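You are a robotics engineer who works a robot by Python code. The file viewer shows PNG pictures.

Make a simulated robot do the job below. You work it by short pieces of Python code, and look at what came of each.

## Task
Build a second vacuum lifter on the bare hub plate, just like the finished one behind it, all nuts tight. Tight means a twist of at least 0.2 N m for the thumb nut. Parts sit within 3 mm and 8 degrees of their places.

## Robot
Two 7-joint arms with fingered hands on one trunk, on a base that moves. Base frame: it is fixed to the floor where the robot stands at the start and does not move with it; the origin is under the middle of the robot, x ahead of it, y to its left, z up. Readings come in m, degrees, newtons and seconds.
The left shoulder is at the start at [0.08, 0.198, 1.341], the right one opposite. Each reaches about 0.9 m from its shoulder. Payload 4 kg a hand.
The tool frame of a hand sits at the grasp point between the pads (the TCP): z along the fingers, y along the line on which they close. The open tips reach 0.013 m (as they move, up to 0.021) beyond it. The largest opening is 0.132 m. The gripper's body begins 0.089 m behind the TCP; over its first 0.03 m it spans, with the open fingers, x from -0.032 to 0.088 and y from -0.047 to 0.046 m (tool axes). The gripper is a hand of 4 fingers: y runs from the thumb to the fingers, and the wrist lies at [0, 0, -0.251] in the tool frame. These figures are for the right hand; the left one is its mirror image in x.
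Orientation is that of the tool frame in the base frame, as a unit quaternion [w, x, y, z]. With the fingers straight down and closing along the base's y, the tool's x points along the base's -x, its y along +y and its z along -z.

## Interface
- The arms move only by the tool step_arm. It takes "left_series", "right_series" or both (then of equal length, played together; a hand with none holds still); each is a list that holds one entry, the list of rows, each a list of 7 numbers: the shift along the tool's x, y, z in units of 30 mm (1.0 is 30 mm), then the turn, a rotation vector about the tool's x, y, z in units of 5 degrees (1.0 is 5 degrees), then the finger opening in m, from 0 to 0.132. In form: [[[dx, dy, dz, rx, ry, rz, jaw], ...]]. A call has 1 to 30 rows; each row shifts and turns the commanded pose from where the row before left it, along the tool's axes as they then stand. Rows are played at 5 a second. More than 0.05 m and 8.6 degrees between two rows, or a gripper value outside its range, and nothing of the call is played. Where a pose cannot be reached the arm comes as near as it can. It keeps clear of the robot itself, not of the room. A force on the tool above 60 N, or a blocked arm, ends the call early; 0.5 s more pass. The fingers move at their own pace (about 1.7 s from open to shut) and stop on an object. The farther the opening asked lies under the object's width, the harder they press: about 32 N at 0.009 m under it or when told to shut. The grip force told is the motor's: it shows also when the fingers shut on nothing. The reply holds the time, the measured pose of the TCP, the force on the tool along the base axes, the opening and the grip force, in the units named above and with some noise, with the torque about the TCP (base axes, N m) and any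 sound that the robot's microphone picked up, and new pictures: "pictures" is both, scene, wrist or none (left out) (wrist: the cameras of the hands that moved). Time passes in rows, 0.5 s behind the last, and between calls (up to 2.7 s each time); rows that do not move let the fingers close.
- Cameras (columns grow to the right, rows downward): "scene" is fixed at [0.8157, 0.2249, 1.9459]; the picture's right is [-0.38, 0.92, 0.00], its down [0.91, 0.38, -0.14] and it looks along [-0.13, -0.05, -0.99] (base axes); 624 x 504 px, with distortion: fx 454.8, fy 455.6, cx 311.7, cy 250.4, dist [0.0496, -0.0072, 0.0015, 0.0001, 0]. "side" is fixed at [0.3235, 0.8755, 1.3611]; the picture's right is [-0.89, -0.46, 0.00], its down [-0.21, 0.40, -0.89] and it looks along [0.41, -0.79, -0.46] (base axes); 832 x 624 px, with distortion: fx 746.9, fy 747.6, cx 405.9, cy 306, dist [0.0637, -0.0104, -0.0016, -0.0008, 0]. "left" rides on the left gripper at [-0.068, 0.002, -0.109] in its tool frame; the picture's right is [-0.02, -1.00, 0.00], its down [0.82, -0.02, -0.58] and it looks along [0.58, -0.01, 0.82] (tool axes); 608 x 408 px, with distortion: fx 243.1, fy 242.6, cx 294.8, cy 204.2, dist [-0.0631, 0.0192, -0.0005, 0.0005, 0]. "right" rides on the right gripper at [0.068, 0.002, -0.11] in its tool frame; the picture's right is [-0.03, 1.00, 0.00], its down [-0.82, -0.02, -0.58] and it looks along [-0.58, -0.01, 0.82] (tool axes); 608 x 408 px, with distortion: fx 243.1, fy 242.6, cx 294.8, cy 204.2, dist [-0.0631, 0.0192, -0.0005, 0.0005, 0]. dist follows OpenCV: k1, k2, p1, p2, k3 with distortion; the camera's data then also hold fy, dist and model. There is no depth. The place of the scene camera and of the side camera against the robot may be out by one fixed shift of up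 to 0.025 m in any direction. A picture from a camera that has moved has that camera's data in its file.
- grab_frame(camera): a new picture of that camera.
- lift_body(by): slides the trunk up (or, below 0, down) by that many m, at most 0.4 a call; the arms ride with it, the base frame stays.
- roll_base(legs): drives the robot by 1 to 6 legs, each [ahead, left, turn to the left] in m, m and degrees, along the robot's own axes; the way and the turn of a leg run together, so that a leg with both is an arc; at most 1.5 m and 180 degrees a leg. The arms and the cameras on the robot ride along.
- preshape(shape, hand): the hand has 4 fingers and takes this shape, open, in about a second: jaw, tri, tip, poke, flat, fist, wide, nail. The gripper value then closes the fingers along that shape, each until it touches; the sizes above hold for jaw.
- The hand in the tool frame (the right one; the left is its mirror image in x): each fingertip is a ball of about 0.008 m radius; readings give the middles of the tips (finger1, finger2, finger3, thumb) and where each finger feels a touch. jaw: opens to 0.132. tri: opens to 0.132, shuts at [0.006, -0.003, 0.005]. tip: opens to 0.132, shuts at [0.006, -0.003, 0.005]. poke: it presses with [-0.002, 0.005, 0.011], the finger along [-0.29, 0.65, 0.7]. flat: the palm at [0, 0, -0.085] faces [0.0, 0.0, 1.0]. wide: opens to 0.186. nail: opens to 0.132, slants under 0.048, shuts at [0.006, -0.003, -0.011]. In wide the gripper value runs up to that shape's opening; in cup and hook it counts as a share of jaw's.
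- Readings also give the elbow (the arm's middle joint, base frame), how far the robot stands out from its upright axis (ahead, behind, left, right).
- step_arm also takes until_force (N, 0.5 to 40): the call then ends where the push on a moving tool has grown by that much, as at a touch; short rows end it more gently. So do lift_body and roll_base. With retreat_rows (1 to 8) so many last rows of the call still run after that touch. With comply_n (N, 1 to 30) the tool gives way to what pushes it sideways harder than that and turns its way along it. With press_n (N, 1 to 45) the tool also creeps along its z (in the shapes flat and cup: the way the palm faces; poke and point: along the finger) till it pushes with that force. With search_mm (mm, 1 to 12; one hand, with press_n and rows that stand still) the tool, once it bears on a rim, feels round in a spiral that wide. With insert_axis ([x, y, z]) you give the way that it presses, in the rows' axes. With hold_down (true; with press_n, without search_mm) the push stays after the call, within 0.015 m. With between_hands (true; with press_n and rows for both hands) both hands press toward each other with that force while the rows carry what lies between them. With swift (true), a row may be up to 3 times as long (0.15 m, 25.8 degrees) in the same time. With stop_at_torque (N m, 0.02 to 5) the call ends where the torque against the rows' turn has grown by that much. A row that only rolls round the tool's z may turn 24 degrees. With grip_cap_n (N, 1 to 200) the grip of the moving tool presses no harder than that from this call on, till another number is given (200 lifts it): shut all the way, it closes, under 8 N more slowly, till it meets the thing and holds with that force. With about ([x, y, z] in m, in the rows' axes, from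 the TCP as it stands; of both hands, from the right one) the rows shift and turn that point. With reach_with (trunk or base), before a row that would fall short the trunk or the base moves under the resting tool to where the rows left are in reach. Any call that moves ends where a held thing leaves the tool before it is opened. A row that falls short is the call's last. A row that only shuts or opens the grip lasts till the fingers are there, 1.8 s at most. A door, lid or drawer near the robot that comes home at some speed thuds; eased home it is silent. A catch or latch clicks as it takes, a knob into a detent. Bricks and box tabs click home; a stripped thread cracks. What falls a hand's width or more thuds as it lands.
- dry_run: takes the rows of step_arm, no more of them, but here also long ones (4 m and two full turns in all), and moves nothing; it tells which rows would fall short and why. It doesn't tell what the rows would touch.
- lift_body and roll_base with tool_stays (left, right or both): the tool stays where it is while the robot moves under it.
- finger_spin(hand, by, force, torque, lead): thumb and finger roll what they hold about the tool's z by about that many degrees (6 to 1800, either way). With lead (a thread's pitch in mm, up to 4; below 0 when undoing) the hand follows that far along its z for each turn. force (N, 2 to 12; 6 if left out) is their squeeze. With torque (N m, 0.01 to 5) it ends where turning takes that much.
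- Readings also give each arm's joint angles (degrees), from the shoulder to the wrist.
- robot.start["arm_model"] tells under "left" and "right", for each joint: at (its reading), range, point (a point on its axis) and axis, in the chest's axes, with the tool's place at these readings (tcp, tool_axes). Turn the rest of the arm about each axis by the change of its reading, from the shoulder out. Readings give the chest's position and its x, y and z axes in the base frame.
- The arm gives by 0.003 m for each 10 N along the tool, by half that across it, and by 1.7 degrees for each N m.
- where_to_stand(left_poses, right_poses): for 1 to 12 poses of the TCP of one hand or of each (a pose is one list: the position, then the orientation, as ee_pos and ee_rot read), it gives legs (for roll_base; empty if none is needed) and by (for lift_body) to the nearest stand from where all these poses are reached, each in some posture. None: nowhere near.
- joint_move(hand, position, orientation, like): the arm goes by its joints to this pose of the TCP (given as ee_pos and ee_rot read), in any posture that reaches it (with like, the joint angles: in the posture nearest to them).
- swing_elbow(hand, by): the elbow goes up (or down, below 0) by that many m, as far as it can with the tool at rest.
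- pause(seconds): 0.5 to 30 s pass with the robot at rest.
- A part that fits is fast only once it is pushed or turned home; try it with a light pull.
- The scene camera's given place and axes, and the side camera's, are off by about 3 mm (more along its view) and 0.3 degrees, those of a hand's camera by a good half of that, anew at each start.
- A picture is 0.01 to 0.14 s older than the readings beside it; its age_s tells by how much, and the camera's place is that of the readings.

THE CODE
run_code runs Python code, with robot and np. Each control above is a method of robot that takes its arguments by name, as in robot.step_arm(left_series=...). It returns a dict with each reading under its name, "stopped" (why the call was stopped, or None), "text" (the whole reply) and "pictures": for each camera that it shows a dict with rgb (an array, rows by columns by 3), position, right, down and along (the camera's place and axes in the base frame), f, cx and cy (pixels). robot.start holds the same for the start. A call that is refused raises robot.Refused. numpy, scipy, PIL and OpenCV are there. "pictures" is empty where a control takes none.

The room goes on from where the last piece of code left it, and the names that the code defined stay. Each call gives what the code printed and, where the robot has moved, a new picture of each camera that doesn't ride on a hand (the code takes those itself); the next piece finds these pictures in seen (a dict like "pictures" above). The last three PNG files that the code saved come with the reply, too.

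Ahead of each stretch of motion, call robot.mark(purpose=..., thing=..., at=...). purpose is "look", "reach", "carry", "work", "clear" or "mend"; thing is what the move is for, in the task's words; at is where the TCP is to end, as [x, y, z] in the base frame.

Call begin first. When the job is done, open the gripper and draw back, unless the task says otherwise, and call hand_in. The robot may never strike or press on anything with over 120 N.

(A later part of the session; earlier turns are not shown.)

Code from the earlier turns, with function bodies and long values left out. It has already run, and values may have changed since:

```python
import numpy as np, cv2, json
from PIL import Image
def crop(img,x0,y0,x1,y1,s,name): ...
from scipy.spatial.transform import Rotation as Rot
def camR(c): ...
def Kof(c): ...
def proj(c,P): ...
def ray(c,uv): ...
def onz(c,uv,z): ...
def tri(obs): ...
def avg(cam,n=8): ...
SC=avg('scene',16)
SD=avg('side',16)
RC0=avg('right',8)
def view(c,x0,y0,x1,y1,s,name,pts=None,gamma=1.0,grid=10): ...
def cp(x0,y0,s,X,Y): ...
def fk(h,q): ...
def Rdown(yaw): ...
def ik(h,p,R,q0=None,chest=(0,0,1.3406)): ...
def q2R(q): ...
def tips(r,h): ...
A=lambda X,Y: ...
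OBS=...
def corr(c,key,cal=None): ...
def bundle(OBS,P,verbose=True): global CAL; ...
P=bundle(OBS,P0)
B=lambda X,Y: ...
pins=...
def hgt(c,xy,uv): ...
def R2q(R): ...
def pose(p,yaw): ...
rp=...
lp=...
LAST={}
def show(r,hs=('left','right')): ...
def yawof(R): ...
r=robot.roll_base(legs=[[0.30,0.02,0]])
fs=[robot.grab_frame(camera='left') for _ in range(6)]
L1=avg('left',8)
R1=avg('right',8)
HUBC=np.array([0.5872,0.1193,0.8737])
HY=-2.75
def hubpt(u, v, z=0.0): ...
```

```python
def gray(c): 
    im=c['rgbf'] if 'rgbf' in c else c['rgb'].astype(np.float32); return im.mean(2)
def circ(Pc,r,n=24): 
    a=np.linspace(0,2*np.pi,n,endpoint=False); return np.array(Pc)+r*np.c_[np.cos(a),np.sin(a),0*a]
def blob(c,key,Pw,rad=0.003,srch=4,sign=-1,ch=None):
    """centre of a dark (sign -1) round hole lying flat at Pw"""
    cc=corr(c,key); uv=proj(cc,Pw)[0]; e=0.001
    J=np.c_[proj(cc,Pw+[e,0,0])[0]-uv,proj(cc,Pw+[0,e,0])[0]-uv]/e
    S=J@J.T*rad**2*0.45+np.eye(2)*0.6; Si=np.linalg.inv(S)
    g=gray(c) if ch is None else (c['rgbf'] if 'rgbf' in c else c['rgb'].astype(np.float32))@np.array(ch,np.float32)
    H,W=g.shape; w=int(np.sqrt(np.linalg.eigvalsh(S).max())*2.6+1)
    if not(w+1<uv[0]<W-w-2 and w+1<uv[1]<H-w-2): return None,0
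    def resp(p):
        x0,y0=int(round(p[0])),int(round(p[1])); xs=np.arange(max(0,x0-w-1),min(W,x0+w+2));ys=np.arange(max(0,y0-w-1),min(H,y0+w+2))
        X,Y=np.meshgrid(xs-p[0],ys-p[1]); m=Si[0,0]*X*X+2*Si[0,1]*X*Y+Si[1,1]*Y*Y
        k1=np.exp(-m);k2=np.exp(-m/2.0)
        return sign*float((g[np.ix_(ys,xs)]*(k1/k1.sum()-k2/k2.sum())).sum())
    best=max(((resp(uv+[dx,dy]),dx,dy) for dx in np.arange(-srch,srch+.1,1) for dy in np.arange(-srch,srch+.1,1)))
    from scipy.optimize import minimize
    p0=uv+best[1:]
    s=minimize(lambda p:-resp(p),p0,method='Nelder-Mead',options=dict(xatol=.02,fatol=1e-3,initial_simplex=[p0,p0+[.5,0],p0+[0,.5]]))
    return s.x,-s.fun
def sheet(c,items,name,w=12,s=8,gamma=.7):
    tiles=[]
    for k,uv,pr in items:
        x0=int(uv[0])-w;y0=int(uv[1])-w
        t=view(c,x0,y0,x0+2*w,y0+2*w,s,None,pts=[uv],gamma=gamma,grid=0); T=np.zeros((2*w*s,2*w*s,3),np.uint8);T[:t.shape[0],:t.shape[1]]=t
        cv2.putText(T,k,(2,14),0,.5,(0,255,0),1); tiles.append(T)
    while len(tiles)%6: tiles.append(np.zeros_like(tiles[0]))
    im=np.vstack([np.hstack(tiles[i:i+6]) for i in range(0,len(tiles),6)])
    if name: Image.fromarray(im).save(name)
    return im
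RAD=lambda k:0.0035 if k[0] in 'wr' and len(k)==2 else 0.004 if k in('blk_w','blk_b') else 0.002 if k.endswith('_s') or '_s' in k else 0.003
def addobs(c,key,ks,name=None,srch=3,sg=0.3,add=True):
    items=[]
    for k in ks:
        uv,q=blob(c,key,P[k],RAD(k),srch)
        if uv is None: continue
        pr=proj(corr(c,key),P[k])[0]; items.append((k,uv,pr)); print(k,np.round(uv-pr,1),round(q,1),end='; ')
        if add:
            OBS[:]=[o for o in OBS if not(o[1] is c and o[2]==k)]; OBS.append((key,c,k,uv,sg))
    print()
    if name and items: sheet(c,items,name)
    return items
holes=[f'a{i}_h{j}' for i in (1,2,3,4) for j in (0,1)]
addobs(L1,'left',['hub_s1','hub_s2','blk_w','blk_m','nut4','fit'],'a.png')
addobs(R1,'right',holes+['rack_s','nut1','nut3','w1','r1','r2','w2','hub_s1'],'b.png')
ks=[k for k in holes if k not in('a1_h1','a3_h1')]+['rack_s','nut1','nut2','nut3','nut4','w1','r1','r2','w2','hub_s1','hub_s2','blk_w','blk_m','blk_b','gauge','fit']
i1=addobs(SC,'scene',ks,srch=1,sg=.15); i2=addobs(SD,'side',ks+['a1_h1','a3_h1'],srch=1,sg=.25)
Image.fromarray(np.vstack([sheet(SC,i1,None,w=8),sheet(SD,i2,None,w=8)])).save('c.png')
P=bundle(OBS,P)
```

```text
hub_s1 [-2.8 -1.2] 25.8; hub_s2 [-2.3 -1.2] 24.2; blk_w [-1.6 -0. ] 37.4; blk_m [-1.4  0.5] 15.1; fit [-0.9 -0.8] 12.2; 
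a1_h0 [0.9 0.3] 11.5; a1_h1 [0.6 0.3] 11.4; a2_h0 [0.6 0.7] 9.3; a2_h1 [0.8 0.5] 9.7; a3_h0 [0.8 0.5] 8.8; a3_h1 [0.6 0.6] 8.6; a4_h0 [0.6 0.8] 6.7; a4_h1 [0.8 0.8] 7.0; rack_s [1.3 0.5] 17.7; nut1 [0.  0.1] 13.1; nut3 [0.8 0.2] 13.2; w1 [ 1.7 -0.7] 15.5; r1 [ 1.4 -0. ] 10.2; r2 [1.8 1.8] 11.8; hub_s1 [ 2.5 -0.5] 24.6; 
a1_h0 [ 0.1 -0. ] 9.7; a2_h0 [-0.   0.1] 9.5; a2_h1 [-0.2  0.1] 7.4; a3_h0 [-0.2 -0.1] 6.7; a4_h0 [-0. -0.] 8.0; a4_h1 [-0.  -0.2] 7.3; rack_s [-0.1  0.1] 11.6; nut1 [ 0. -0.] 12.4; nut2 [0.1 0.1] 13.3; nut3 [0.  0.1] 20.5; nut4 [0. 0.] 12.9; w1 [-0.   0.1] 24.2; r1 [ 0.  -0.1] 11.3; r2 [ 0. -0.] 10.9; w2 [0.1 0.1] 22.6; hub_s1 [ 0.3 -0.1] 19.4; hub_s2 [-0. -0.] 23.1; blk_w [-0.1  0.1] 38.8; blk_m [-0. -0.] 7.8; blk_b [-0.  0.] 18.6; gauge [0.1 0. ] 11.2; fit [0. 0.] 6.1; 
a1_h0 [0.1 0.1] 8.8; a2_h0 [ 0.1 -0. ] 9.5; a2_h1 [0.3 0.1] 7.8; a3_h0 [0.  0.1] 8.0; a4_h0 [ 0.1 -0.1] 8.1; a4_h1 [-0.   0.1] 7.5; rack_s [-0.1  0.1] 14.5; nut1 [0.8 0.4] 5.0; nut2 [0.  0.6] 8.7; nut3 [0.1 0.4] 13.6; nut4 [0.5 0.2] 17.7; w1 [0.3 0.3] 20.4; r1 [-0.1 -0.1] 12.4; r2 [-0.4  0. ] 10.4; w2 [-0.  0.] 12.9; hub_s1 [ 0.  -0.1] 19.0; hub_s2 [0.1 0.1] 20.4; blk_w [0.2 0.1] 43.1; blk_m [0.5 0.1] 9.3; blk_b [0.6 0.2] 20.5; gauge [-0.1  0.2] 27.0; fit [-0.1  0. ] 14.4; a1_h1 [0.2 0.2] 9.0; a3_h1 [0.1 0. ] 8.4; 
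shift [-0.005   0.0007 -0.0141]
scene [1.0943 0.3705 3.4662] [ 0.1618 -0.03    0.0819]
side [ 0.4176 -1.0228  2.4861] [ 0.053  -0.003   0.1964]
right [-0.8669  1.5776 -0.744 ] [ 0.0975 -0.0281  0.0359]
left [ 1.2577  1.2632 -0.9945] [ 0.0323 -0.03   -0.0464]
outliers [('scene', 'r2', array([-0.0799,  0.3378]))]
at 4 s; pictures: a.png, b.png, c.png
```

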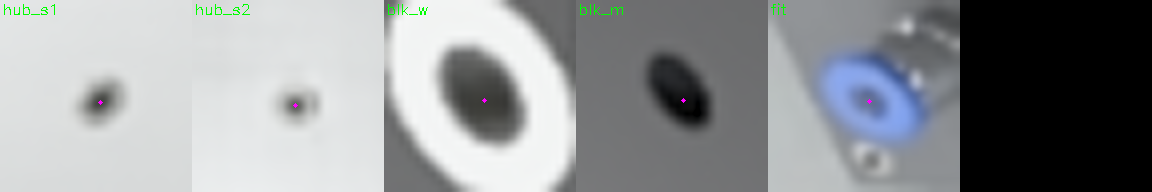

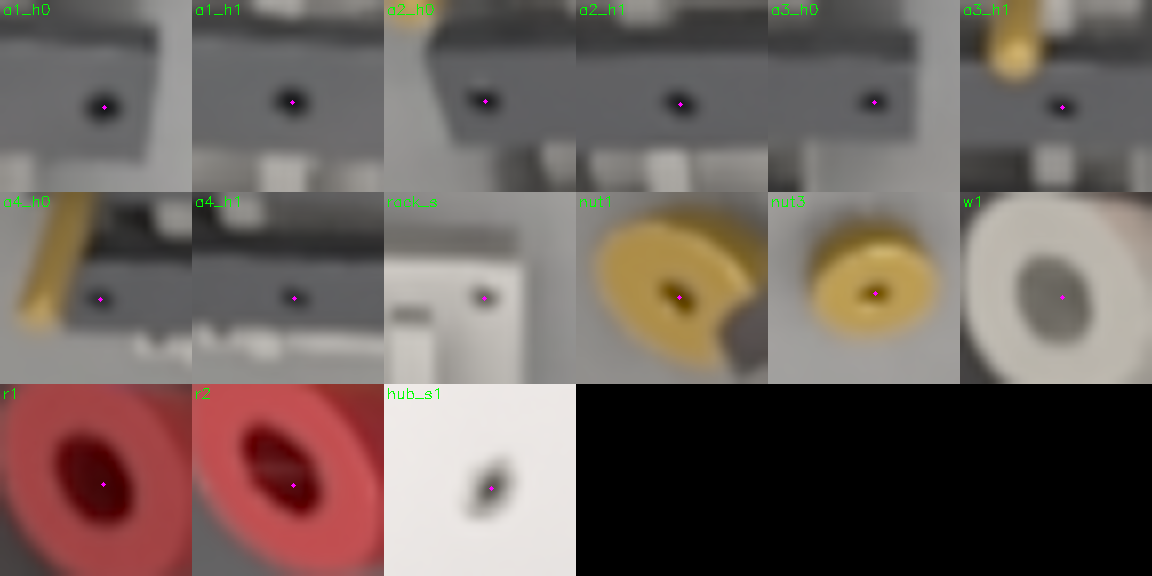

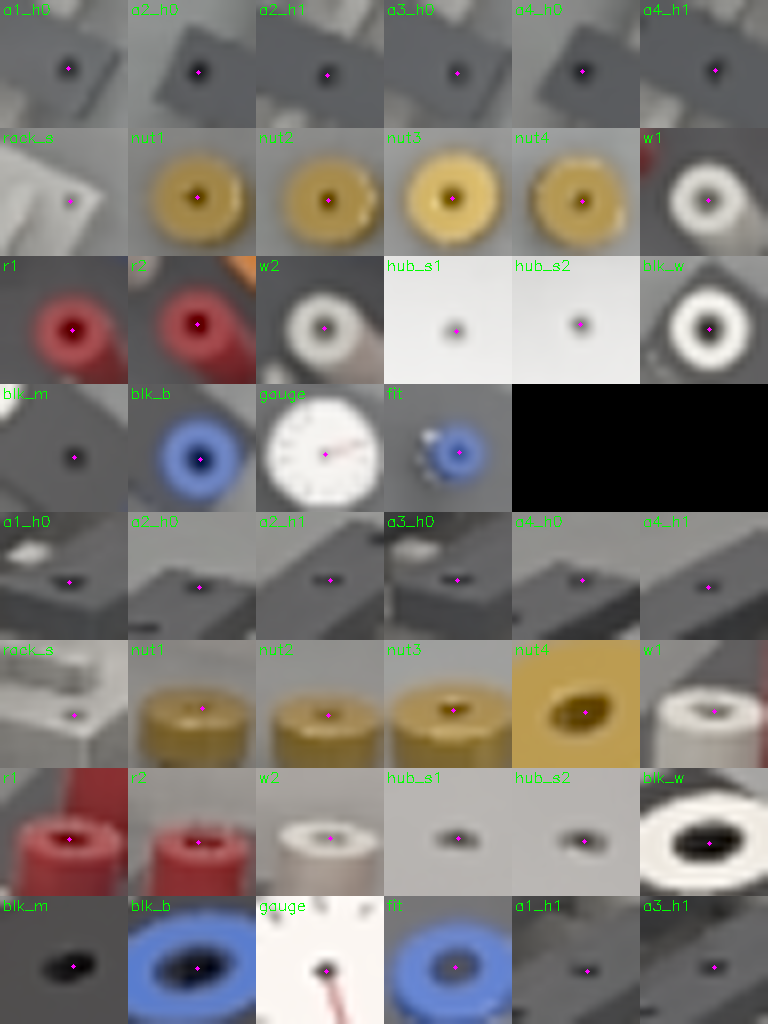

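```python
from scipy.ndimage import map_coordinates, gaussian_filter
from scipy.optimize import minimize
def ringfit(c,key,Pw,r,srch=0.002,sign=1,ch=None,arc=None,fixr=False,d=0.0005,cc=None):
    """circle lying flat at Pw's height; sign +1: brighter outside. returns centre, radius, score"""
    cc=corr(c,key) if cc is None else cc; im=c['rgbf'] if 'rgbf' in c else c['rgb'].astype(np.float32)
    g=im.mean(2) if ch is None else im@np.array(ch,np.float32)
    # top-down patch
    hw=r*1.6+srch+0.003; st=0.0001 if r<0.008 else 0.0002; n=int(hw/st); ax=np.arange(-n,n+1)*st
    X,Y=np.meshgrid(ax,ax,indexing='ij'); uv=proj(cc,np.c_[Pw[0]+X.ravel(),Pw[1]+Y.ravel(),np.full(X.size,Pw[2])])
    G=map_coordinates(g,[uv[:,1],uv[:,0]],order=3,mode='nearest').reshape(X.shape)
    a=np.radians(np.arange(0,360,6.)) if arc is None else np.radians(np.concatenate([np.arange(u,v,4.) for u,v in arc])); ca,sa=np.cos(a),np.sin(a)
    def sc(x):
        rr=r if fixr else x[2]
        f=lambda q:map_coordinates(G,[(x[0]+q*ca)/st+n,(x[1]+q*sa)/st+n],order=1,mode='nearest')
        v=sign*(f(rr+d)-f(rr-d)); return np.mean(np.sign(v)*np.sqrt(np.abs(v)+4)-2*np.sign(v))
    gr=np.arange(-srch,srch+1e-6,0.0004)
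    b=max((sc([x,y,rr]),x,y,rr) for x in gr for y in gr for rr in ([r] if fixr else (r*.85,r,r*1.15)))
    x0=np.array(b[1:]); s=minimize(lambda x:-sc(x),x0,method='Nelder-Mead',options=dict(xatol=1e-5,fatol=1e-4,initial_simplex=np.vstack([x0,x0+np.eye(3)*3e-4])))
    return np.array([Pw[0]+s.x[0],Pw[1]+s.x[1],Pw[2]]),(r if fixr else s.x[2]),-s.fun
def addring(c,key,spec,name=None,sg=0.25,srch=0.002,add=True,w=14):
    items=[]; out={}
    for k,r in spec:
        Pc,rr,q=ringfit(c,key,P[k],r,srch); uv=proj(corr(c,key),Pc)[0]; items.append((k,uv,None)); out[k]=Pc
        print(k,np.round((Pc-P[k])[:2]*1000,1),'r %.1f q %.1f'%(rr*1000,q),end='; ')
        if add: OBS[:]=[o for o in OBS if not(o[1] is c and o[2]==k)]; OBS.append((key,c,k,uv,sg))
    print()
    if name: sheet(c,items,name,w=w,s=7)
    return out
addring(L1,'left',[('blk_w',.004),('blk_m',.003)]); addring(R1,'right',[('w1',.004),('r1',.004),('r2',.004),('w2',.004)],'a.png')
addring(SD,'side',[('blk_w',.004),('blk_m',.003),('blk_b',.004),('nut4',.003)])
P=bundle(OBS,P)
def hubfit():
    global HUBC,HY
    sd=corr(SD,'side'); z=(P['hub_s1'][2]+P['hub_s2'][2])/2
    HUBC=(P['hub_s1']+P['hub_s2'])/2
    pb={k:onz(sd,cp(400,295,7,*b),z) for k,(b,t) in pins.items()}
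    M=np.array([HUBU[k] for k in pb]); Q=np.array([pb[k][:2] for k in pb]); Q0=Q-Q.mean(0)
    ang=np.arctan2((M[:,1]*Q0[:,1]-M[:,0]*Q0[:,0]).sum(),(M[:,1]*Q0[:,0]+M[:,0]*Q0[:,1]).sum()); HY=np.degrees(ang)
    print('hub',HUBC,Q.mean(0),HY)
HUBU={'sR':(-.0853,0),'pR':(-.0573,0),'cR':(-.017,0),'cL':(.017,0),'pL':(.0573,0),'sL':(.0853,0),'sF':(0,.058),'pF':(0,.030),'pN':(0,-.030),'sN':(0,-.058)}
hubfit()
for k in holes+['blk_w','blk_m','blk_b']: print(k,P[k])

# ---------- motion helpers
CMD={h:(np.array(LAST[h+'_ee_pos'],float),q2R(LAST[h+'_ee_rot'])) for h in('left','right')}
YAW={'left':0.,'right':0.}; JAW={'left':.132,'right':.132}
def densify(W,blend):
    out=[W[0]]
    for i in range(1,len(W)-1):
        a,b,c=W[i-1],W[i],W[i+1]; la=np.linalg.norm((b-a)[:3]);lc=np.linalg.norm((c-b)[:3])
        bl=blend[i-1] if hasattr(blend,'__len__') else blend
        fa=min(.5 if i>1 else .95,bl/max(la,1e-6));fc=min(.5 if i<len(W)-2 else .95,bl/max(lc,1e-6))
        s=b+(a-b)*fa;e=b+(c-b)*fc
        out+=[(1-t)**2*s+2*t*(1-t)*b+t*t*e for t in np.linspace(0,1,25)]
    out.append(W[-1]); return np.array(out)
def plan(h,wps,blend=0.03,v=0.042,w=8.0,n=None,ease=2.5,start=None):
    """wps: (pos,yaw,jaw); yaw unwrapped. returns rows and end state"""
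    p0,R0=CMD[h] if start is None else start
    y0=yawof(R0); y0+=360*round((YAW[h]-y0)/360)
    W=np.array([np.r_[p0,y0,JAW[h]]]+[np.r_[p,y,j] for p,y,j in wps]); D=densify(W,blend)
    dl=np.maximum(np.maximum(np.linalg.norm(np.diff(D[:,:3],axis=0),axis=1)/v,np.abs(np.diff(D[:,3]))/w),1e-6); S=np.r_[0,np.cumsum(dl)]
    if n is None: n=max(2,int(np.ceil(S[-1]+min(ease,S[-1]+1))))
    ea=min(max(n-S[-1],1e-3),n/2); t=np.arange(1,n+1.)
    u=np.where(t<ea,t*t/(2*ea),np.where(t>n-ea,n-ea-(n-t)**2/(2*ea),t-ea/2))/(n-ea)*S[-1]
    Q=np.array([np.interp(u,S,D[:,i]) for i in range(5)]).T
    tilt=Rot.from_matrix(R0@Rdown(y0).T).as_rotvec(); rows=[];p,R=p0,R0
    for i,q in enumerate(Q):
        Rn=Rot.from_rotvec(tilt*(1-u[i]/S[-1])).as_matrix()@Rdown(q[3])
        rows.append([float(x) for x in np.r_[R.T@(q[:3]-p)/.03,np.degrees(Rot.from_matrix(R.T@Rn).as_rotvec())/5,np.clip(q[4],0,.132)]]); p,R=q[:3],Rn
    return rows,(p.copy(),R,Q[-1,3],Q[-1,4])
def go(moves,dry=False,blend=0.03,v=0.042,w=8.0,quiet=False,**kw):
    n=max(len(plan(h,x,blend,v,w)[0]) for h,x in moves.items())
    PL={h:plan(h,x,blend,v,w,n=n) for h,x in moves.items()}
    if dry:
        r=robot.dry_run(**{h+'_series':[PL[h][0][:30]] for h in PL}); print(n,'rows:',r['text']); return r
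    for i in range(0,n,30):
        r=robot.step_arm(**{h+'_series':[PL[h][0][i:i+30]] for h in PL},**kw)
        if r['stopped']: break
    for h in PL:
        p,R,y,j=PL[h][1]; JAW[h]=j
        if r['stopped']: sync(r,h)
        else: CMD[h]=(p,R); YAW[h]=y
    show(r,list(PL))
    for h in PL: print('  err mm',np.round((np.array(r[h+'_ee_pos'])-PL[h][1][0])*1000,1),'rows',n)
    return r
def sync(r,h):
    R=q2R(r[h+'_ee_rot']); CMD[h]=(np.array(r[h+'_ee_pos'],float),R); y=yawof(R); YAW[h]=y+360*round((YAW[h]-y)/360)
d=P['blk_b']-P['blk_w']; yb=np.degrees(np.arctan2(-d[0],d[1])); print('block yaw',yb)
def armdir(a):
    d=(P[a+'_p']-P[a+'_h0'])[:2]; return np.degrees(np.arctan2(d[1],d[0]))
print([armdir(a) for a in('a1','a2','a3','a4')])
gb=P['blk_m'].copy(); gb[2]=0.881
go({'left':[(gb+[0,0,.055],yb-90,.055)],'right':[(P['a1_h1']+[0,0,.075],armdir('a1')+180,.034)]},dry=True)
```

```text
blk_w [0.3 0.2] r 4.8 q 8.4; blk_m [0.8 0.2] r 3.3 q 5.0; 
w1 [ 0.1 -0.6] r 4.2 q 5.1; r1 [-0.3 -0.6] r 4.1 q 3.8; r2 [-0.9 -0.5] r 4.1 q 4.3; w2 [-0.2 -0.4] r 4.1 q 6.8; 
blk_w [ 0.4 -0.1] r 4.7 q 8.2; blk_m [0.4 0.3] r 3.2 q 3.0; blk_b [0.7 0.3] r 4.4 q 4.2; nut4 [0.3 0.3] r 3.1 q 5.1; 
shift [-0.004  -0.0012 -0.0152]
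scene [0.5713 0.6324 2.3971] [ 0.1215 -0.1548  0.0343]
side [ 0.6659 -0.6052  1.0482] [-0.0095 -0.0031  0.1268]
right [-0.5917  1.1618 -0.7446] [ 0.2107 -0.0019  0.0167]
left [ 1.4156  1.2924 -1.1017] [ 0.058  -0.0406 -0.0319]
outliers []
hub [0.5874 0.1206 0.8743] [0.5873 0.1207] -2.6390842999008863
a1_h0 [ 0.7954 -0.1178  0.8926]
a1_h1 [ 0.7917 -0.1456  0.8925]
a2_h0 [ 0.8352 -0.2352  0.8931]
a2_h1 [ 0.8349 -0.2079  0.8928]
a3_h0 [ 0.8907 -0.1238  0.8922]
a3_h1 [ 0.8888 -0.1514  0.8926]
a4_h0 [ 0.927  -0.2371  0.8933]
a4_h1 [ 0.9301 -0.2098  0.8926]
blk_w [0.7148 0.3638 0.8837]
blk_m [0.7236 0.3957 0.8836]
blk_b [0.7329 0.4276 0.8837]
block yaw -15.869948512842553
[np.float64(-97.54240445190787), np.float64(91.16017491628762), np.float64(-93.89199757202235), np.float64(84.80653262606293)]
16 rows: left hand would fall short: row 6, 7, 8, 9, 10, 11, 12, 13, 14, 15, 16 (row 6: the arm would meet the robot's body; short by 0.018 m and 8.0 degrees; another posture of the arm reaches the last pose; with reach_with the robot looks for a place from which the rows are in reach)
left fingertips at the last pose, as now bent (base frame): [[0.787, 0.357, 0.933], [0.797, 0.392, 0.933], [0.654, 0.433, 0.933], [0.644, 0.398, 0.933]]
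right fingertips at the last pose, as now bent (base frame): [[0.714, -0.154, 0.964], [0.719, -0.118, 0.964], [0.865, -0.137, 0.964], [0.861, -0.173, 0.964]]
at 4 s; pictures: scene, side, a.png
```

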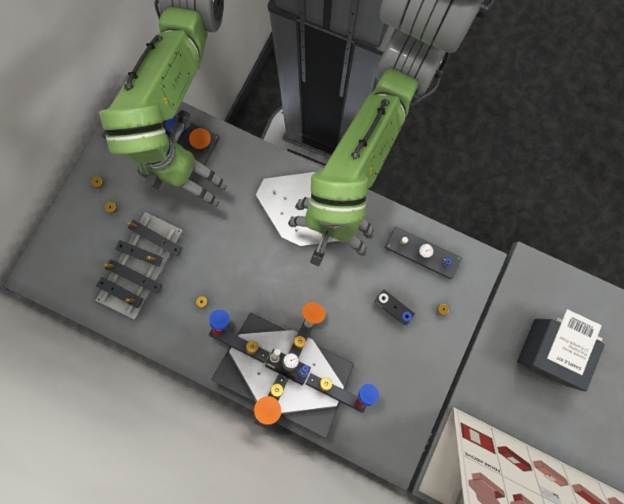

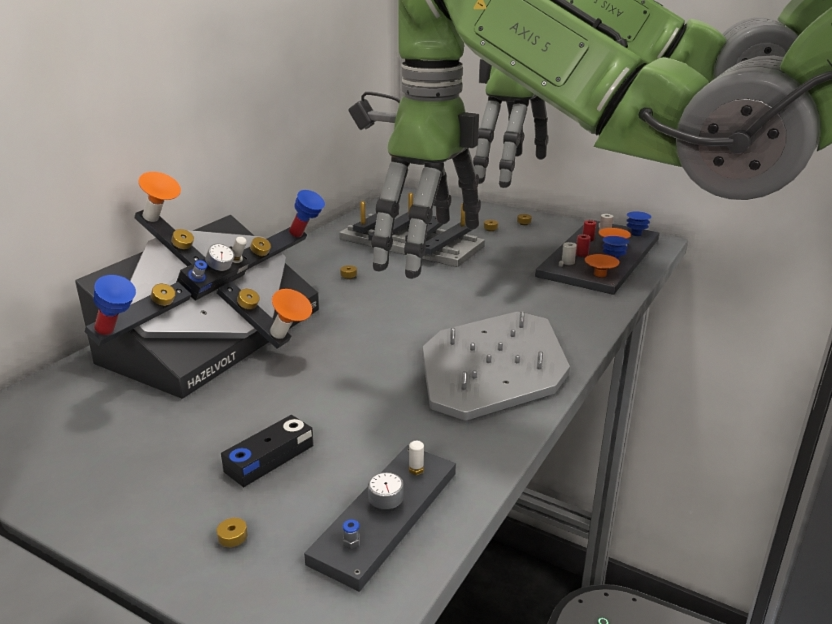

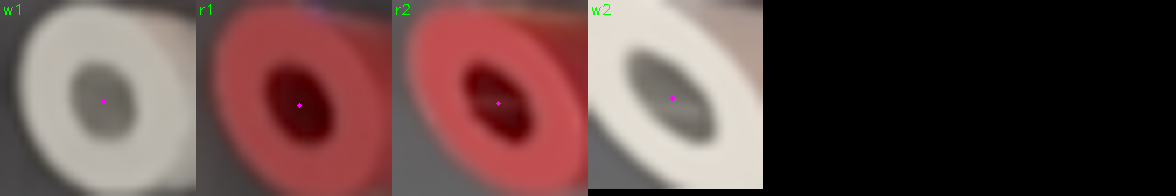

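```python
def drypath(h,wps):
    p,R=CMD[h]; y0=YAW[h]; rows=[]
    for q,y in wps:
        k=max(1,int(np.ceil(abs(y-y0)/100))); p0=p.copy()
        for i in range(1,k+1):
            qq=p0+(np.array(q)-p0)*i/k; Rn=Rdown(y0+(y-y0)*i/k)
            rows.append([float(x) for x in np.r_[R.T@(qq-p)/.03,np.degrees(Rot.from_matrix(R.T@Rn).as_rotvec())/5,0.05]]); p,R=qq,Rn
        y0=y
    t=robot.dry_run(**{h+'_series':[rows]})['text']; return ' '.join(l for l in t.split('\n') if 'fingertips' not in l)[:230]
for via in ([0.70,0.26,1.02],[0.72,0.30,1.0],[0.68,0.30,0.99]):
    print(via,drypath('left',[(via,-50),(gb+[0,0,.055],-106),(gb,-106)]))
pre=[([0.72,0.28,1.0],-50),(gb+[0,0,.055],-106)]
for nm,w in dict(hub=[([.68,.25,.95],-100),([.587,.12,.94],-93),([.587,.12,.89],-93)],sil=[([.575,.357,.95],-93),([.575,.357,.90],-93)],gauge=[([.579,.412,.95],-93),([.579,.412,.89],-93)],fit=[([.582,.467,.95],-93),([.582,.467,.89],-93)],nut4=[([.685,.5,.93],-93),([.685,.5,.875],-93)]).items():
    print(nm,drypath('left',pre+w))
pre=[([0.79,-0.15,0.97],82)]
for nm,w in dict(a4=[([.93,-.21,.96],85),([.93,-.21,.893],85)],hubN=[([.53,.123,.95],85),([.53,.123,.885],85)],hubR=[([.583,.035,.95],85),([.583,.035,.885],85)],nut1=[([.718,-.36,.93],0),([.718,-.36,.875],0)],w1=[([.589,-.197,.96],0),([.589,-.197,.9],0)],w2=[([.57,-.35,.96],0),([.57,-.35,.9],0)],b1=[([.53,-.24,.96],0),([.53,-.24,.9],0)],b2=[([.522,-.367,.96],0),([.522,-.367,.9],0)]).items():
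    print(nm,drypath('right',pre+w))
```

```text
[0.7, 0.26, 1.02] every row is in reach
[0.72, 0.3, 1.0] every row is in reach
[0.68, 0.3, 0.99] left hand would fall short: row 1, 2, 3 (row 1: the arm would meet the robot's body; short by 0.059 m and 25.0 degrees; another posture of the arm reaches the last pose; with reach_with the robot looks for a place from which the r
hub every row is in reach
sil every row is in reach
gauge every row is in reach
fit every row is in reach
nut4 every row is in reach
a4 every row is in reach
hubN every row is in reach
hubR every row is in reach
nut1 every row is in reach
w1 every row is in reach
w2 right hand would fall short: row 2 (row 2: the arm would meet the robot's body; short by 0.192 m and 53.0 degrees; another posture of the arm reaches the last pose; with reach_with the robot looks for a place from which the rows a
b1 right hand would fall short: row 2, 3 (row 2: the arm would meet the robot's body; short by 0.105 m and 32.0 degrees; no clear posture reaches the last pose from here; it does with the base 0.071 m ahead and 0.071 to the left; it 
b2 right hand would fall short: row 2 (row 2: the arm would meet the robot's body; short by 0.235 m and 56.0 degrees; another posture of the arm reaches the last pose; with reach_with the robot looks for a place from which the rows a
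at 4 s; pictures: scene, side
```

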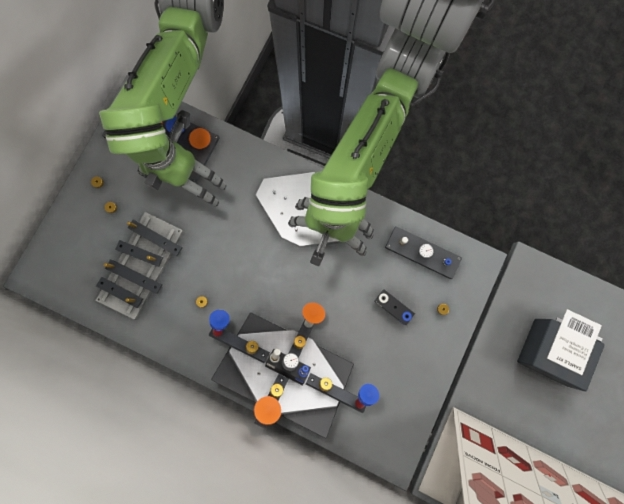

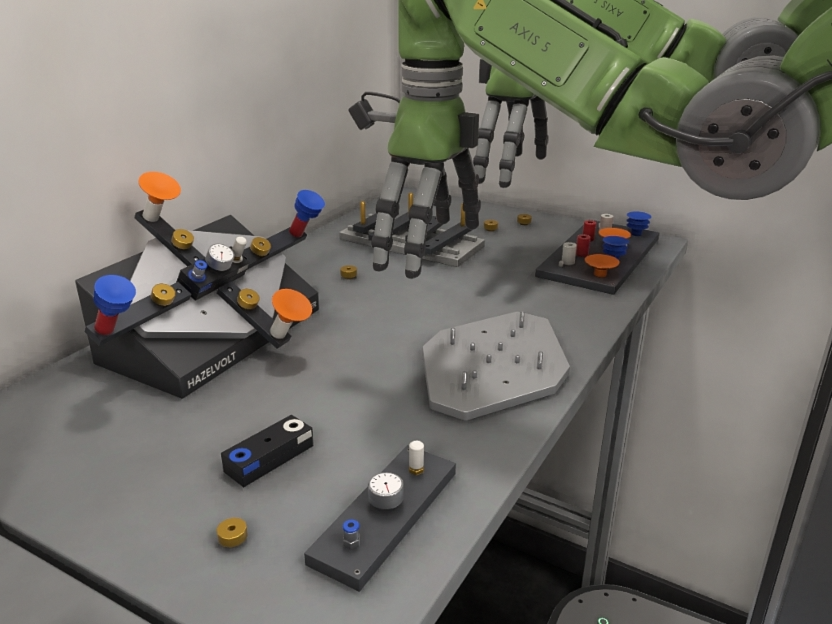

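```python
def uvec(deg): return np.array([np.cos(np.radians(deg)),np.sin(np.radians(deg)),0])
g1=P['a1_h1']+uvec(armdir('a1'))*0.005; g1[2]=0.894
mv={'left':[([0.715,0.27,1.02],-40,.09),(gb+[0,0,.055],yb-90,.052)],'right':[(g1+[0,0,.06],armdir('a1')+180,.034)]}
mv['right']=[(g1+[-.02,0.005,.09],armdir('a1')+170,.04),(g1+[0,0,.06],armdir('a1')+180,.034)]
r=go(mv,dry=True,blend=.05)
if 'every row' in r['text']:
    robot.mark(purpose='reach',thing='manifold block (left hand) and first long arm (right hand)',at=[float(x) for x in gb])
    r=go(mv,blend=.05); print(r['left_fingertips'],r['right_fingertips'])
    L2=avg('left',6); R2=avg('right',6)
    view(L2,0,0,608,408,2,'a.png',pts=proj(corr(L2,'left'),list(P.values())),grid=50)
    view(R2,0,0,608,408,2,'b.png',pts=proj(corr(R2,'right'),list(P.values())),grid=50)
```

```text
16 rows: every row is in reach
left fingertips at the last pose, as now bent (base frame): [[0.787, 0.357, 0.933], [0.796, 0.392, 0.933], [0.654, 0.432, 0.932], [0.644, 0.398, 0.932]]
right fingertips at the last pose, as now bent (base frame): [[0.713, -0.159, 0.95], [0.718, -0.123, 0.95], [0.865, -0.142, 0.951], [0.86, -0.178, 0.951]]
t 8.3 stopped None
  left [0.7204 0.3944 0.9389] yaw -105.85 tilt [0.34 0.12] F [-0.3, 0.4, -0.3] T [-0.01, 0.0, 0.02] op 0.0518 gf 0.2 q [27.5, -14.0, 49.3, 75.3, 56.1, -142.5, 12.6]
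  right [ 0.7907 -0.1506  0.9547] yaw 82.30 tilt [-0.4   0.11] F [-0.8, 0.0, 0.4] T [-0.03, 0.0, 0.0] op 0.0334 gf 0.2 q [-3.7, -18.0, 74.5, 46.4, 133.5, 129.4, -35.2]
  >> left joints allow a turn about the tool's z of: [200.0, -170.0] | right joints allow a turn about the tool's z of: [230.0, -140.0]
  err mm [-3.2 -1.3  2.9] rows 16
  err mm [-0.3 -0.   0.7] rows 16
[[-0.0173, 0.0336, 0.0044], [0.0179, 0.0332, 0.0047], [0.0176, -0.0333, 0.0046], [-0.0178, -0.0343, 0.0051]] [[0.018, 0.0255, 0.0055], [-0.018, 0.0256, 0.005], [-0.0181, -0.0243, 0.0041], [0.0182, -0.0248, 0.0052]]
at 8 s; pictures: scene, side, a.png, b.png
```

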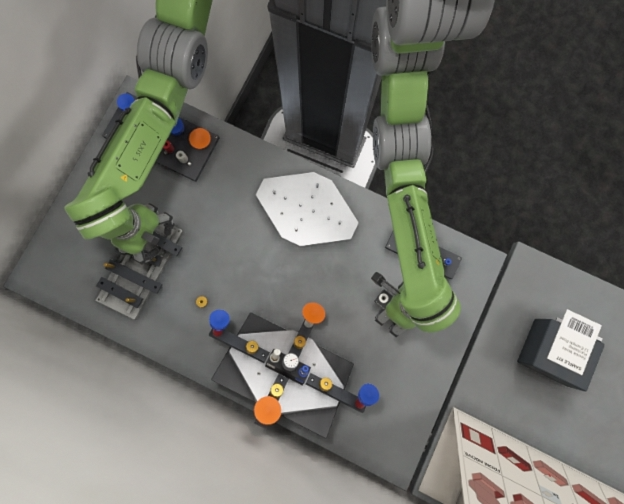

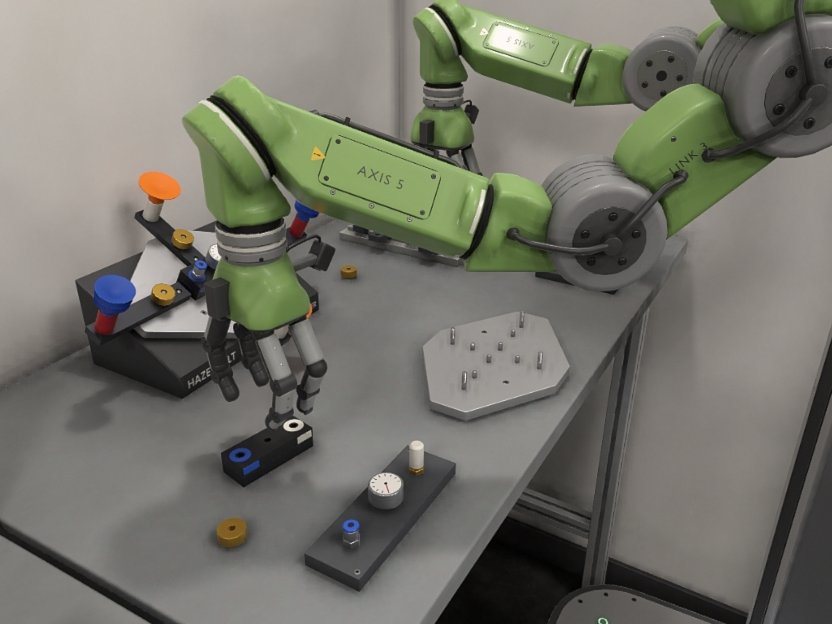

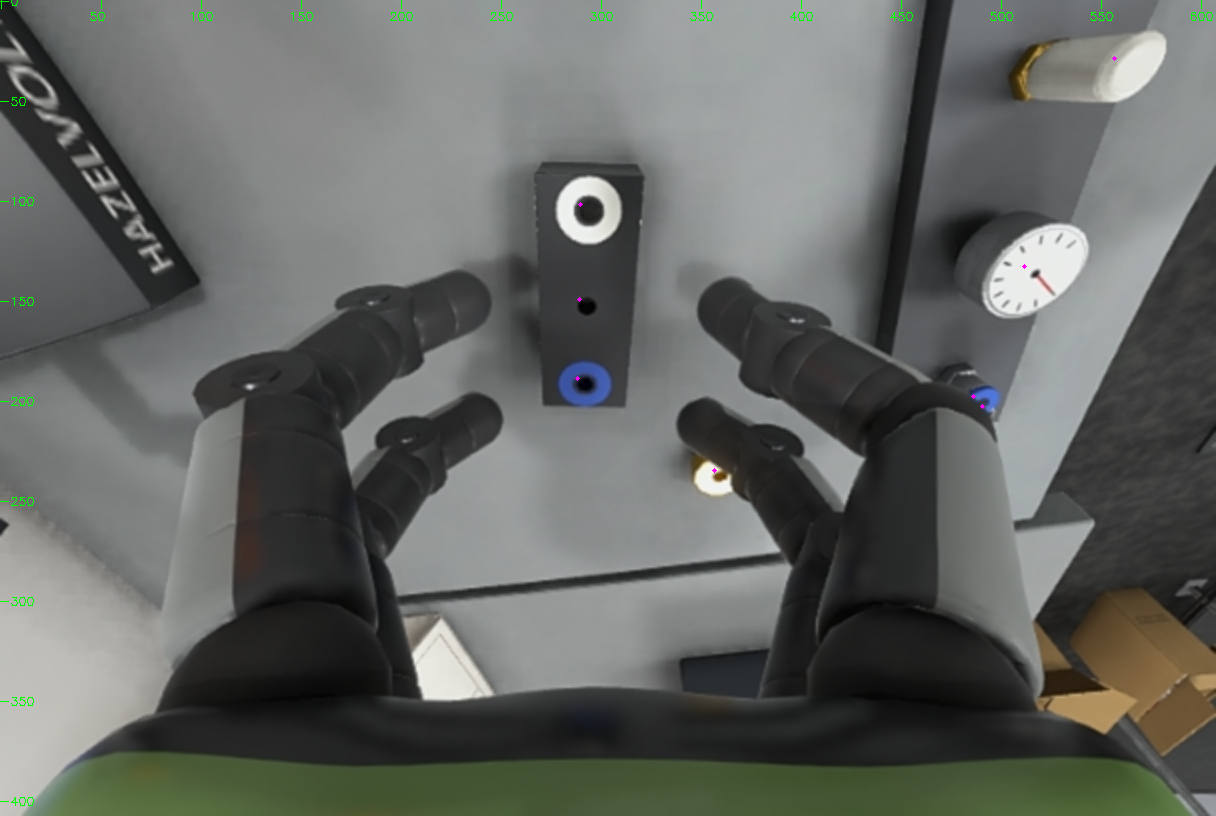

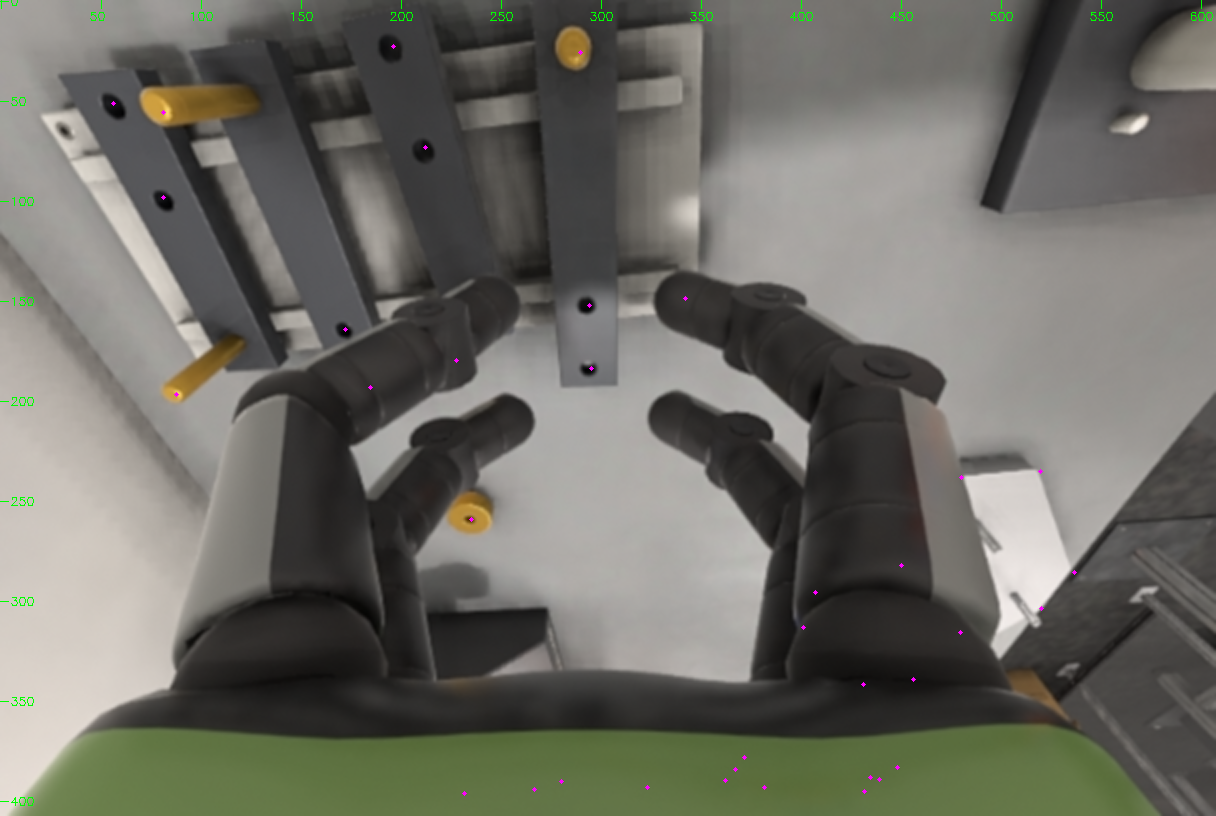

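```python
print(L2['position'],R2['position'])
L2b=avg('left',6); R2b=avg('right',6)
print(L2b['position'],R2b['position'],np.abs(L2b['rgbf']-L2['rgbf']).mean(),np.abs(R2b['rgbf']-R2['rgbf']).mean())
print(r['text'])
c=robot.start['pictures']['left']; Rt=q2R(robot.start['left_ee_rot']); print(Rt.T@(c['position']-robot.start['left_ee_pos']), camR(c)@Rt)
c=L2; Rt=q2R(r['left_ee_rot']); print(Rt.T@(c['position']-r['left_ee_pos']), camR(c)@Rt)
```

```text
[0.7032 0.3295 1.0477] [ 0.7795 -0.2198  1.0643]
[0.7032 0.3295 1.0477] [ 0.7795 -0.2198  1.0643] 1.0463948 1.8391843
t: 8.3
left_ee_pos: [0.7204, 0.3944, 0.9389]
left_ee_rot: [0.001, 0.798, 0.603, 0.003]
left_ft_force: [-0.3, 0.4, -0.3]
left_ft_torque: [-0.01, 0.0, 0.02]
left_opening: 0.0518
left_grasp_force: 0.2
left_shape: jaw
left_fingertips: [[-0.0173, 0.0336, 0.0044], [0.0179, 0.0332, 0.0047], [0.0176, -0.0333, 0.0046], [-0.0178, -0.0343, 0.0051]]
left_joint angles: [27.5, -14.0, 49.3, 75.3, 56.1, -142.5, 12.6]
left_elbow: [0.4517, 0.2571, 1.1175]
right_ee_pos: [0.7907, -0.1506, 0.9547]
right_ee_rot: [-0.002, -0.658, 0.753, 0.003]
right_ft_force: [-0.8, 0.0, 0.4]
right_ft_torque: [-0.03, 0.0, 0.0]
right_opening: 0.0334
right_grasp_force: 0.2
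right_shape: jaw
right_fingertips: [[0.018, 0.0255, 0.0055], [-0.018, 0.0256, 0.005], [-0.0181, -0.0243, 0.0041], [0.0182, -0.0248, 0.0052]]
right_joint angles: [-3.7, -18.0, 74.5, 46.4, 133.5, 129.4, -35.2]
right_elbow: [0.4874, -0.1731, 1.1737]
left joints allow a turn about the tool's z of: [200.0, -170.0]
right joints allow a turn about the tool's z of: [230.0, -140.0]
trunk travel left (down, up): [-0.807, 0.033]
robot x, y, heading: [0.2979, 0.0171, -0.1]
stands out: [0.559, 0.275, 0.435, 0.275]
chest position: [0.2988, 0.0198, 1.3972]
chest axes: [[1.0, -0.0001, -0.0019], [0.0001, 1.0, -0.0005], [0.0019, 0.0005, 1.0]]
[-0.0675  0.0017 -0.1092] [[-0.0255 -0.9997 -0.0015]
 [ 0.8151 -0.0199 -0.579 ]
 [ 0.5788 -0.0159  0.8153]]
[-0.0667  0.0017 -0.109 ] [[-0.0244 -0.9997 -0.0003]
 [ 0.8185 -0.0198 -0.5742]
 [ 0.574  -0.0143  0.8187]]
at 8 s; pictures: none, as the robot has not moved
```

```python
r=robot.pause(seconds=0.5); show(r)
for h in CMD: print((np.array(r[h+'_ee_pos'])-CMD[h][0])*1000)
L2b=avg('left',6); R2b=avg('right',6)
print(L2b['position'],R2b['position'],np.abs(L2b['rgbf']-L2['rgbf']).mean(),np.abs(R2b['rgbf']-R2['rgbf']).mean())
for h,c in(('left',L2b),('right',R2b)):
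    Rt=q2R(r[h+'_ee_rot']); print(Rt.T@(c['position']-r[h+'_ee_pos']), (camR(c)@Rt)[2])
addring(L2b,'left',[('blk_w',.0045),('blk_m',.0032),('blk_b',.0045)],srch=.004,add=False)
addring(R2b,'right',[(k,.0033) for k in holes if k!='a3_h0'],add=False)
```

```text
t 8.8 stopped None
  left [0.7203 0.3944 0.9388] yaw -105.85 tilt [ 0.32 -0.04] F [-0.5, -0.2, 1.0] T [-0.01, -0.02, 0.01] op 0.0518 gf 0.2 q [27.5, -14.0, 49.2, 75.3, 56.1, -142.5, 12.6]
  right [ 0.7907 -0.1506  0.9547] yaw 82.30 tilt [-0.4   0.11] F [-0.5, 0.0, -0.1] T [0.0, -0.01, 0.0] op 0.0334 gf 0.0 q [-3.7, -18.0, 74.5, 46.4, 133.5, 129.4, -35.1]
  >> left_mean force: [-0.24, 0.11, -0.15] | right_mean force: [0.2, -0.08, 0.02]
[-3.2693 -1.285   2.8   ]
[-0.3446 -0.0498  0.7   ]
[0.7032 0.3296 1.0476] [ 0.7795 -0.2198  1.0642] 2.166005 4.017373
[-0.0669  0.0019 -0.1088] [ 0.576  -0.0149  0.8173]
[ 0.07    0.0026 -0.1095] [-0.5767 -0.0172  0.8168]
blk_w [-1.7  2.9] r 4.9 q 9.8; blk_m [-1.5  3. ] r 3.3 q 4.4; blk_b [-1.8  3.2] r 3.3 q 4.0; 
a1_h0 [1.5 0.5] r 2.9 q 4.8; a1_h1 [ 1.5 -0. ] r 3.3 q 5.4; a2_h0 [1.2 0.3] r 3.4 q 3.4; a2_h1 [1.4 0.9] r 3.4 q 3.5; a3_h1 [0.9 0.3] r 3.0 q 4.6; a4_h0 [0.5 0.8] r 3.2 q 5.3; a4_h1 [0.8 1.2] r 3.2 q 5.0;
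at 9 s; pictures: scene, side
```

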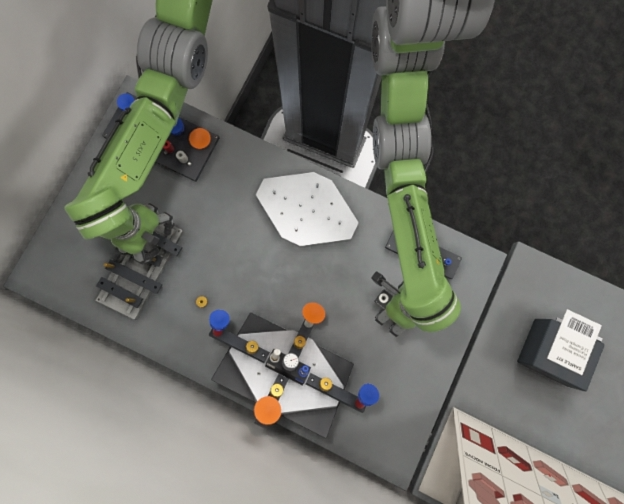

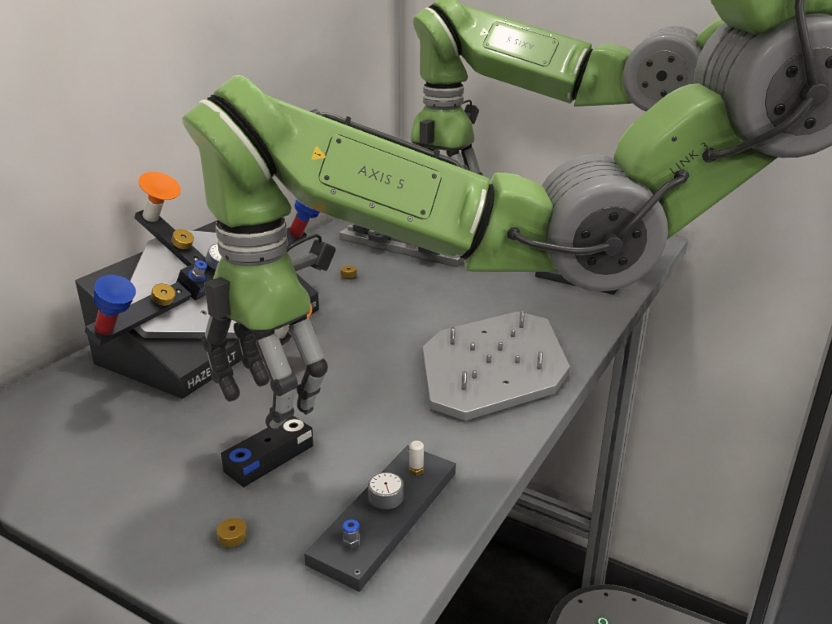

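```python
MOUNT={}
views={'left':[(robot.start['pictures']['left'],robot.start),(L1,dict(left_ee_pos=[0.6446,0.1985,1.0463],left_ee_rot=[-.001,0,1,0])),(L2b,r)],'right':[(RC0,robot.start),(R1,dict(right_ee_pos=[0.6642,-0.1102,1.046],right_ee_rot=[-.001,0,1,0])),(R2b,r)]}
for h in views:
    ps=[];Rs=[]
    for c,rr in views[h]:
        Rt=q2R(rr[h+'_ee_rot']); ps.append(Rt.T@(c['position']-rr[h+'_ee_pos'])); Rs.append(camR(c)@Rt)
    Rm=Rot.from_matrix(np.array(Rs)).mean(); print(h,np.array(ps)*1000,np.degrees((Rot.from_matrix(np.array(Rs))*Rm.inv()).as_rotvec()))
    MOUNT[h]=(np.mean(ps,0),Rm.as_matrix())
MOUNT['left']=(np.array([-.0675,.0018,-.109]),MOUNT['left'][1]); MOUNT['right']=(np.array([.0682,.0018,-.1097]),MOUNT['right'][1])
def toolcam(h,c):
    o=dict(c); o['position']=MOUNT[h][0].copy(); o['right'],o['down'],o['along']=MOUNT[h][1]; return o
def sphere_outline(c,Pc,r,n=36):
    d=Pc-c['position']; L=np.linalg.norm(d); d/=L; a=np.cross(d,[0,1,0]);a/=np.linalg.norm(a);b=np.cross(d,a)
    t=np.linspace(0,2*np.pi,n,endpoint=False); return proj(c,Pc-d*r*r/L+r*np.sqrt(1-r*r/L/L)*(np.outer(np.cos(t),a)+np.outer(np.sin(t),b)))
for h,c,nm in(('left',L2b,'a.png'),('right',R2b,'b.png')):
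    tc=toolcam(h,c); pts=np.vstack([sphere_outline(tc,np.array(t),.008) for t in r[h+'_fingertips']])
    view(c,200,125,390,240,7,nm,pts=pts,gamma=.6)
```

```text
left [[ -67.5       1.7    -109.2   ]
 [ -66.3845    0.9    -107.833 ]
 [ -66.9219    1.8553 -108.8435]] [[ 0.0934 -0.0464 -0.0231]
 [ 0.0162  0.0355  0.0793]
 [-0.1096  0.0109 -0.0562]]
right [[  67.7       1.5336 -108.3947]
 [  69.6221    1.7    -110.961 ]
 [  69.9743    2.6059 -109.5497]] [[-0.0014  0.0755  0.0676]
 [ 0.033  -0.0783 -0.0796]
 [-0.0316  0.0028  0.012 ]]
at 9 s; pictures: a.png, b.png
```

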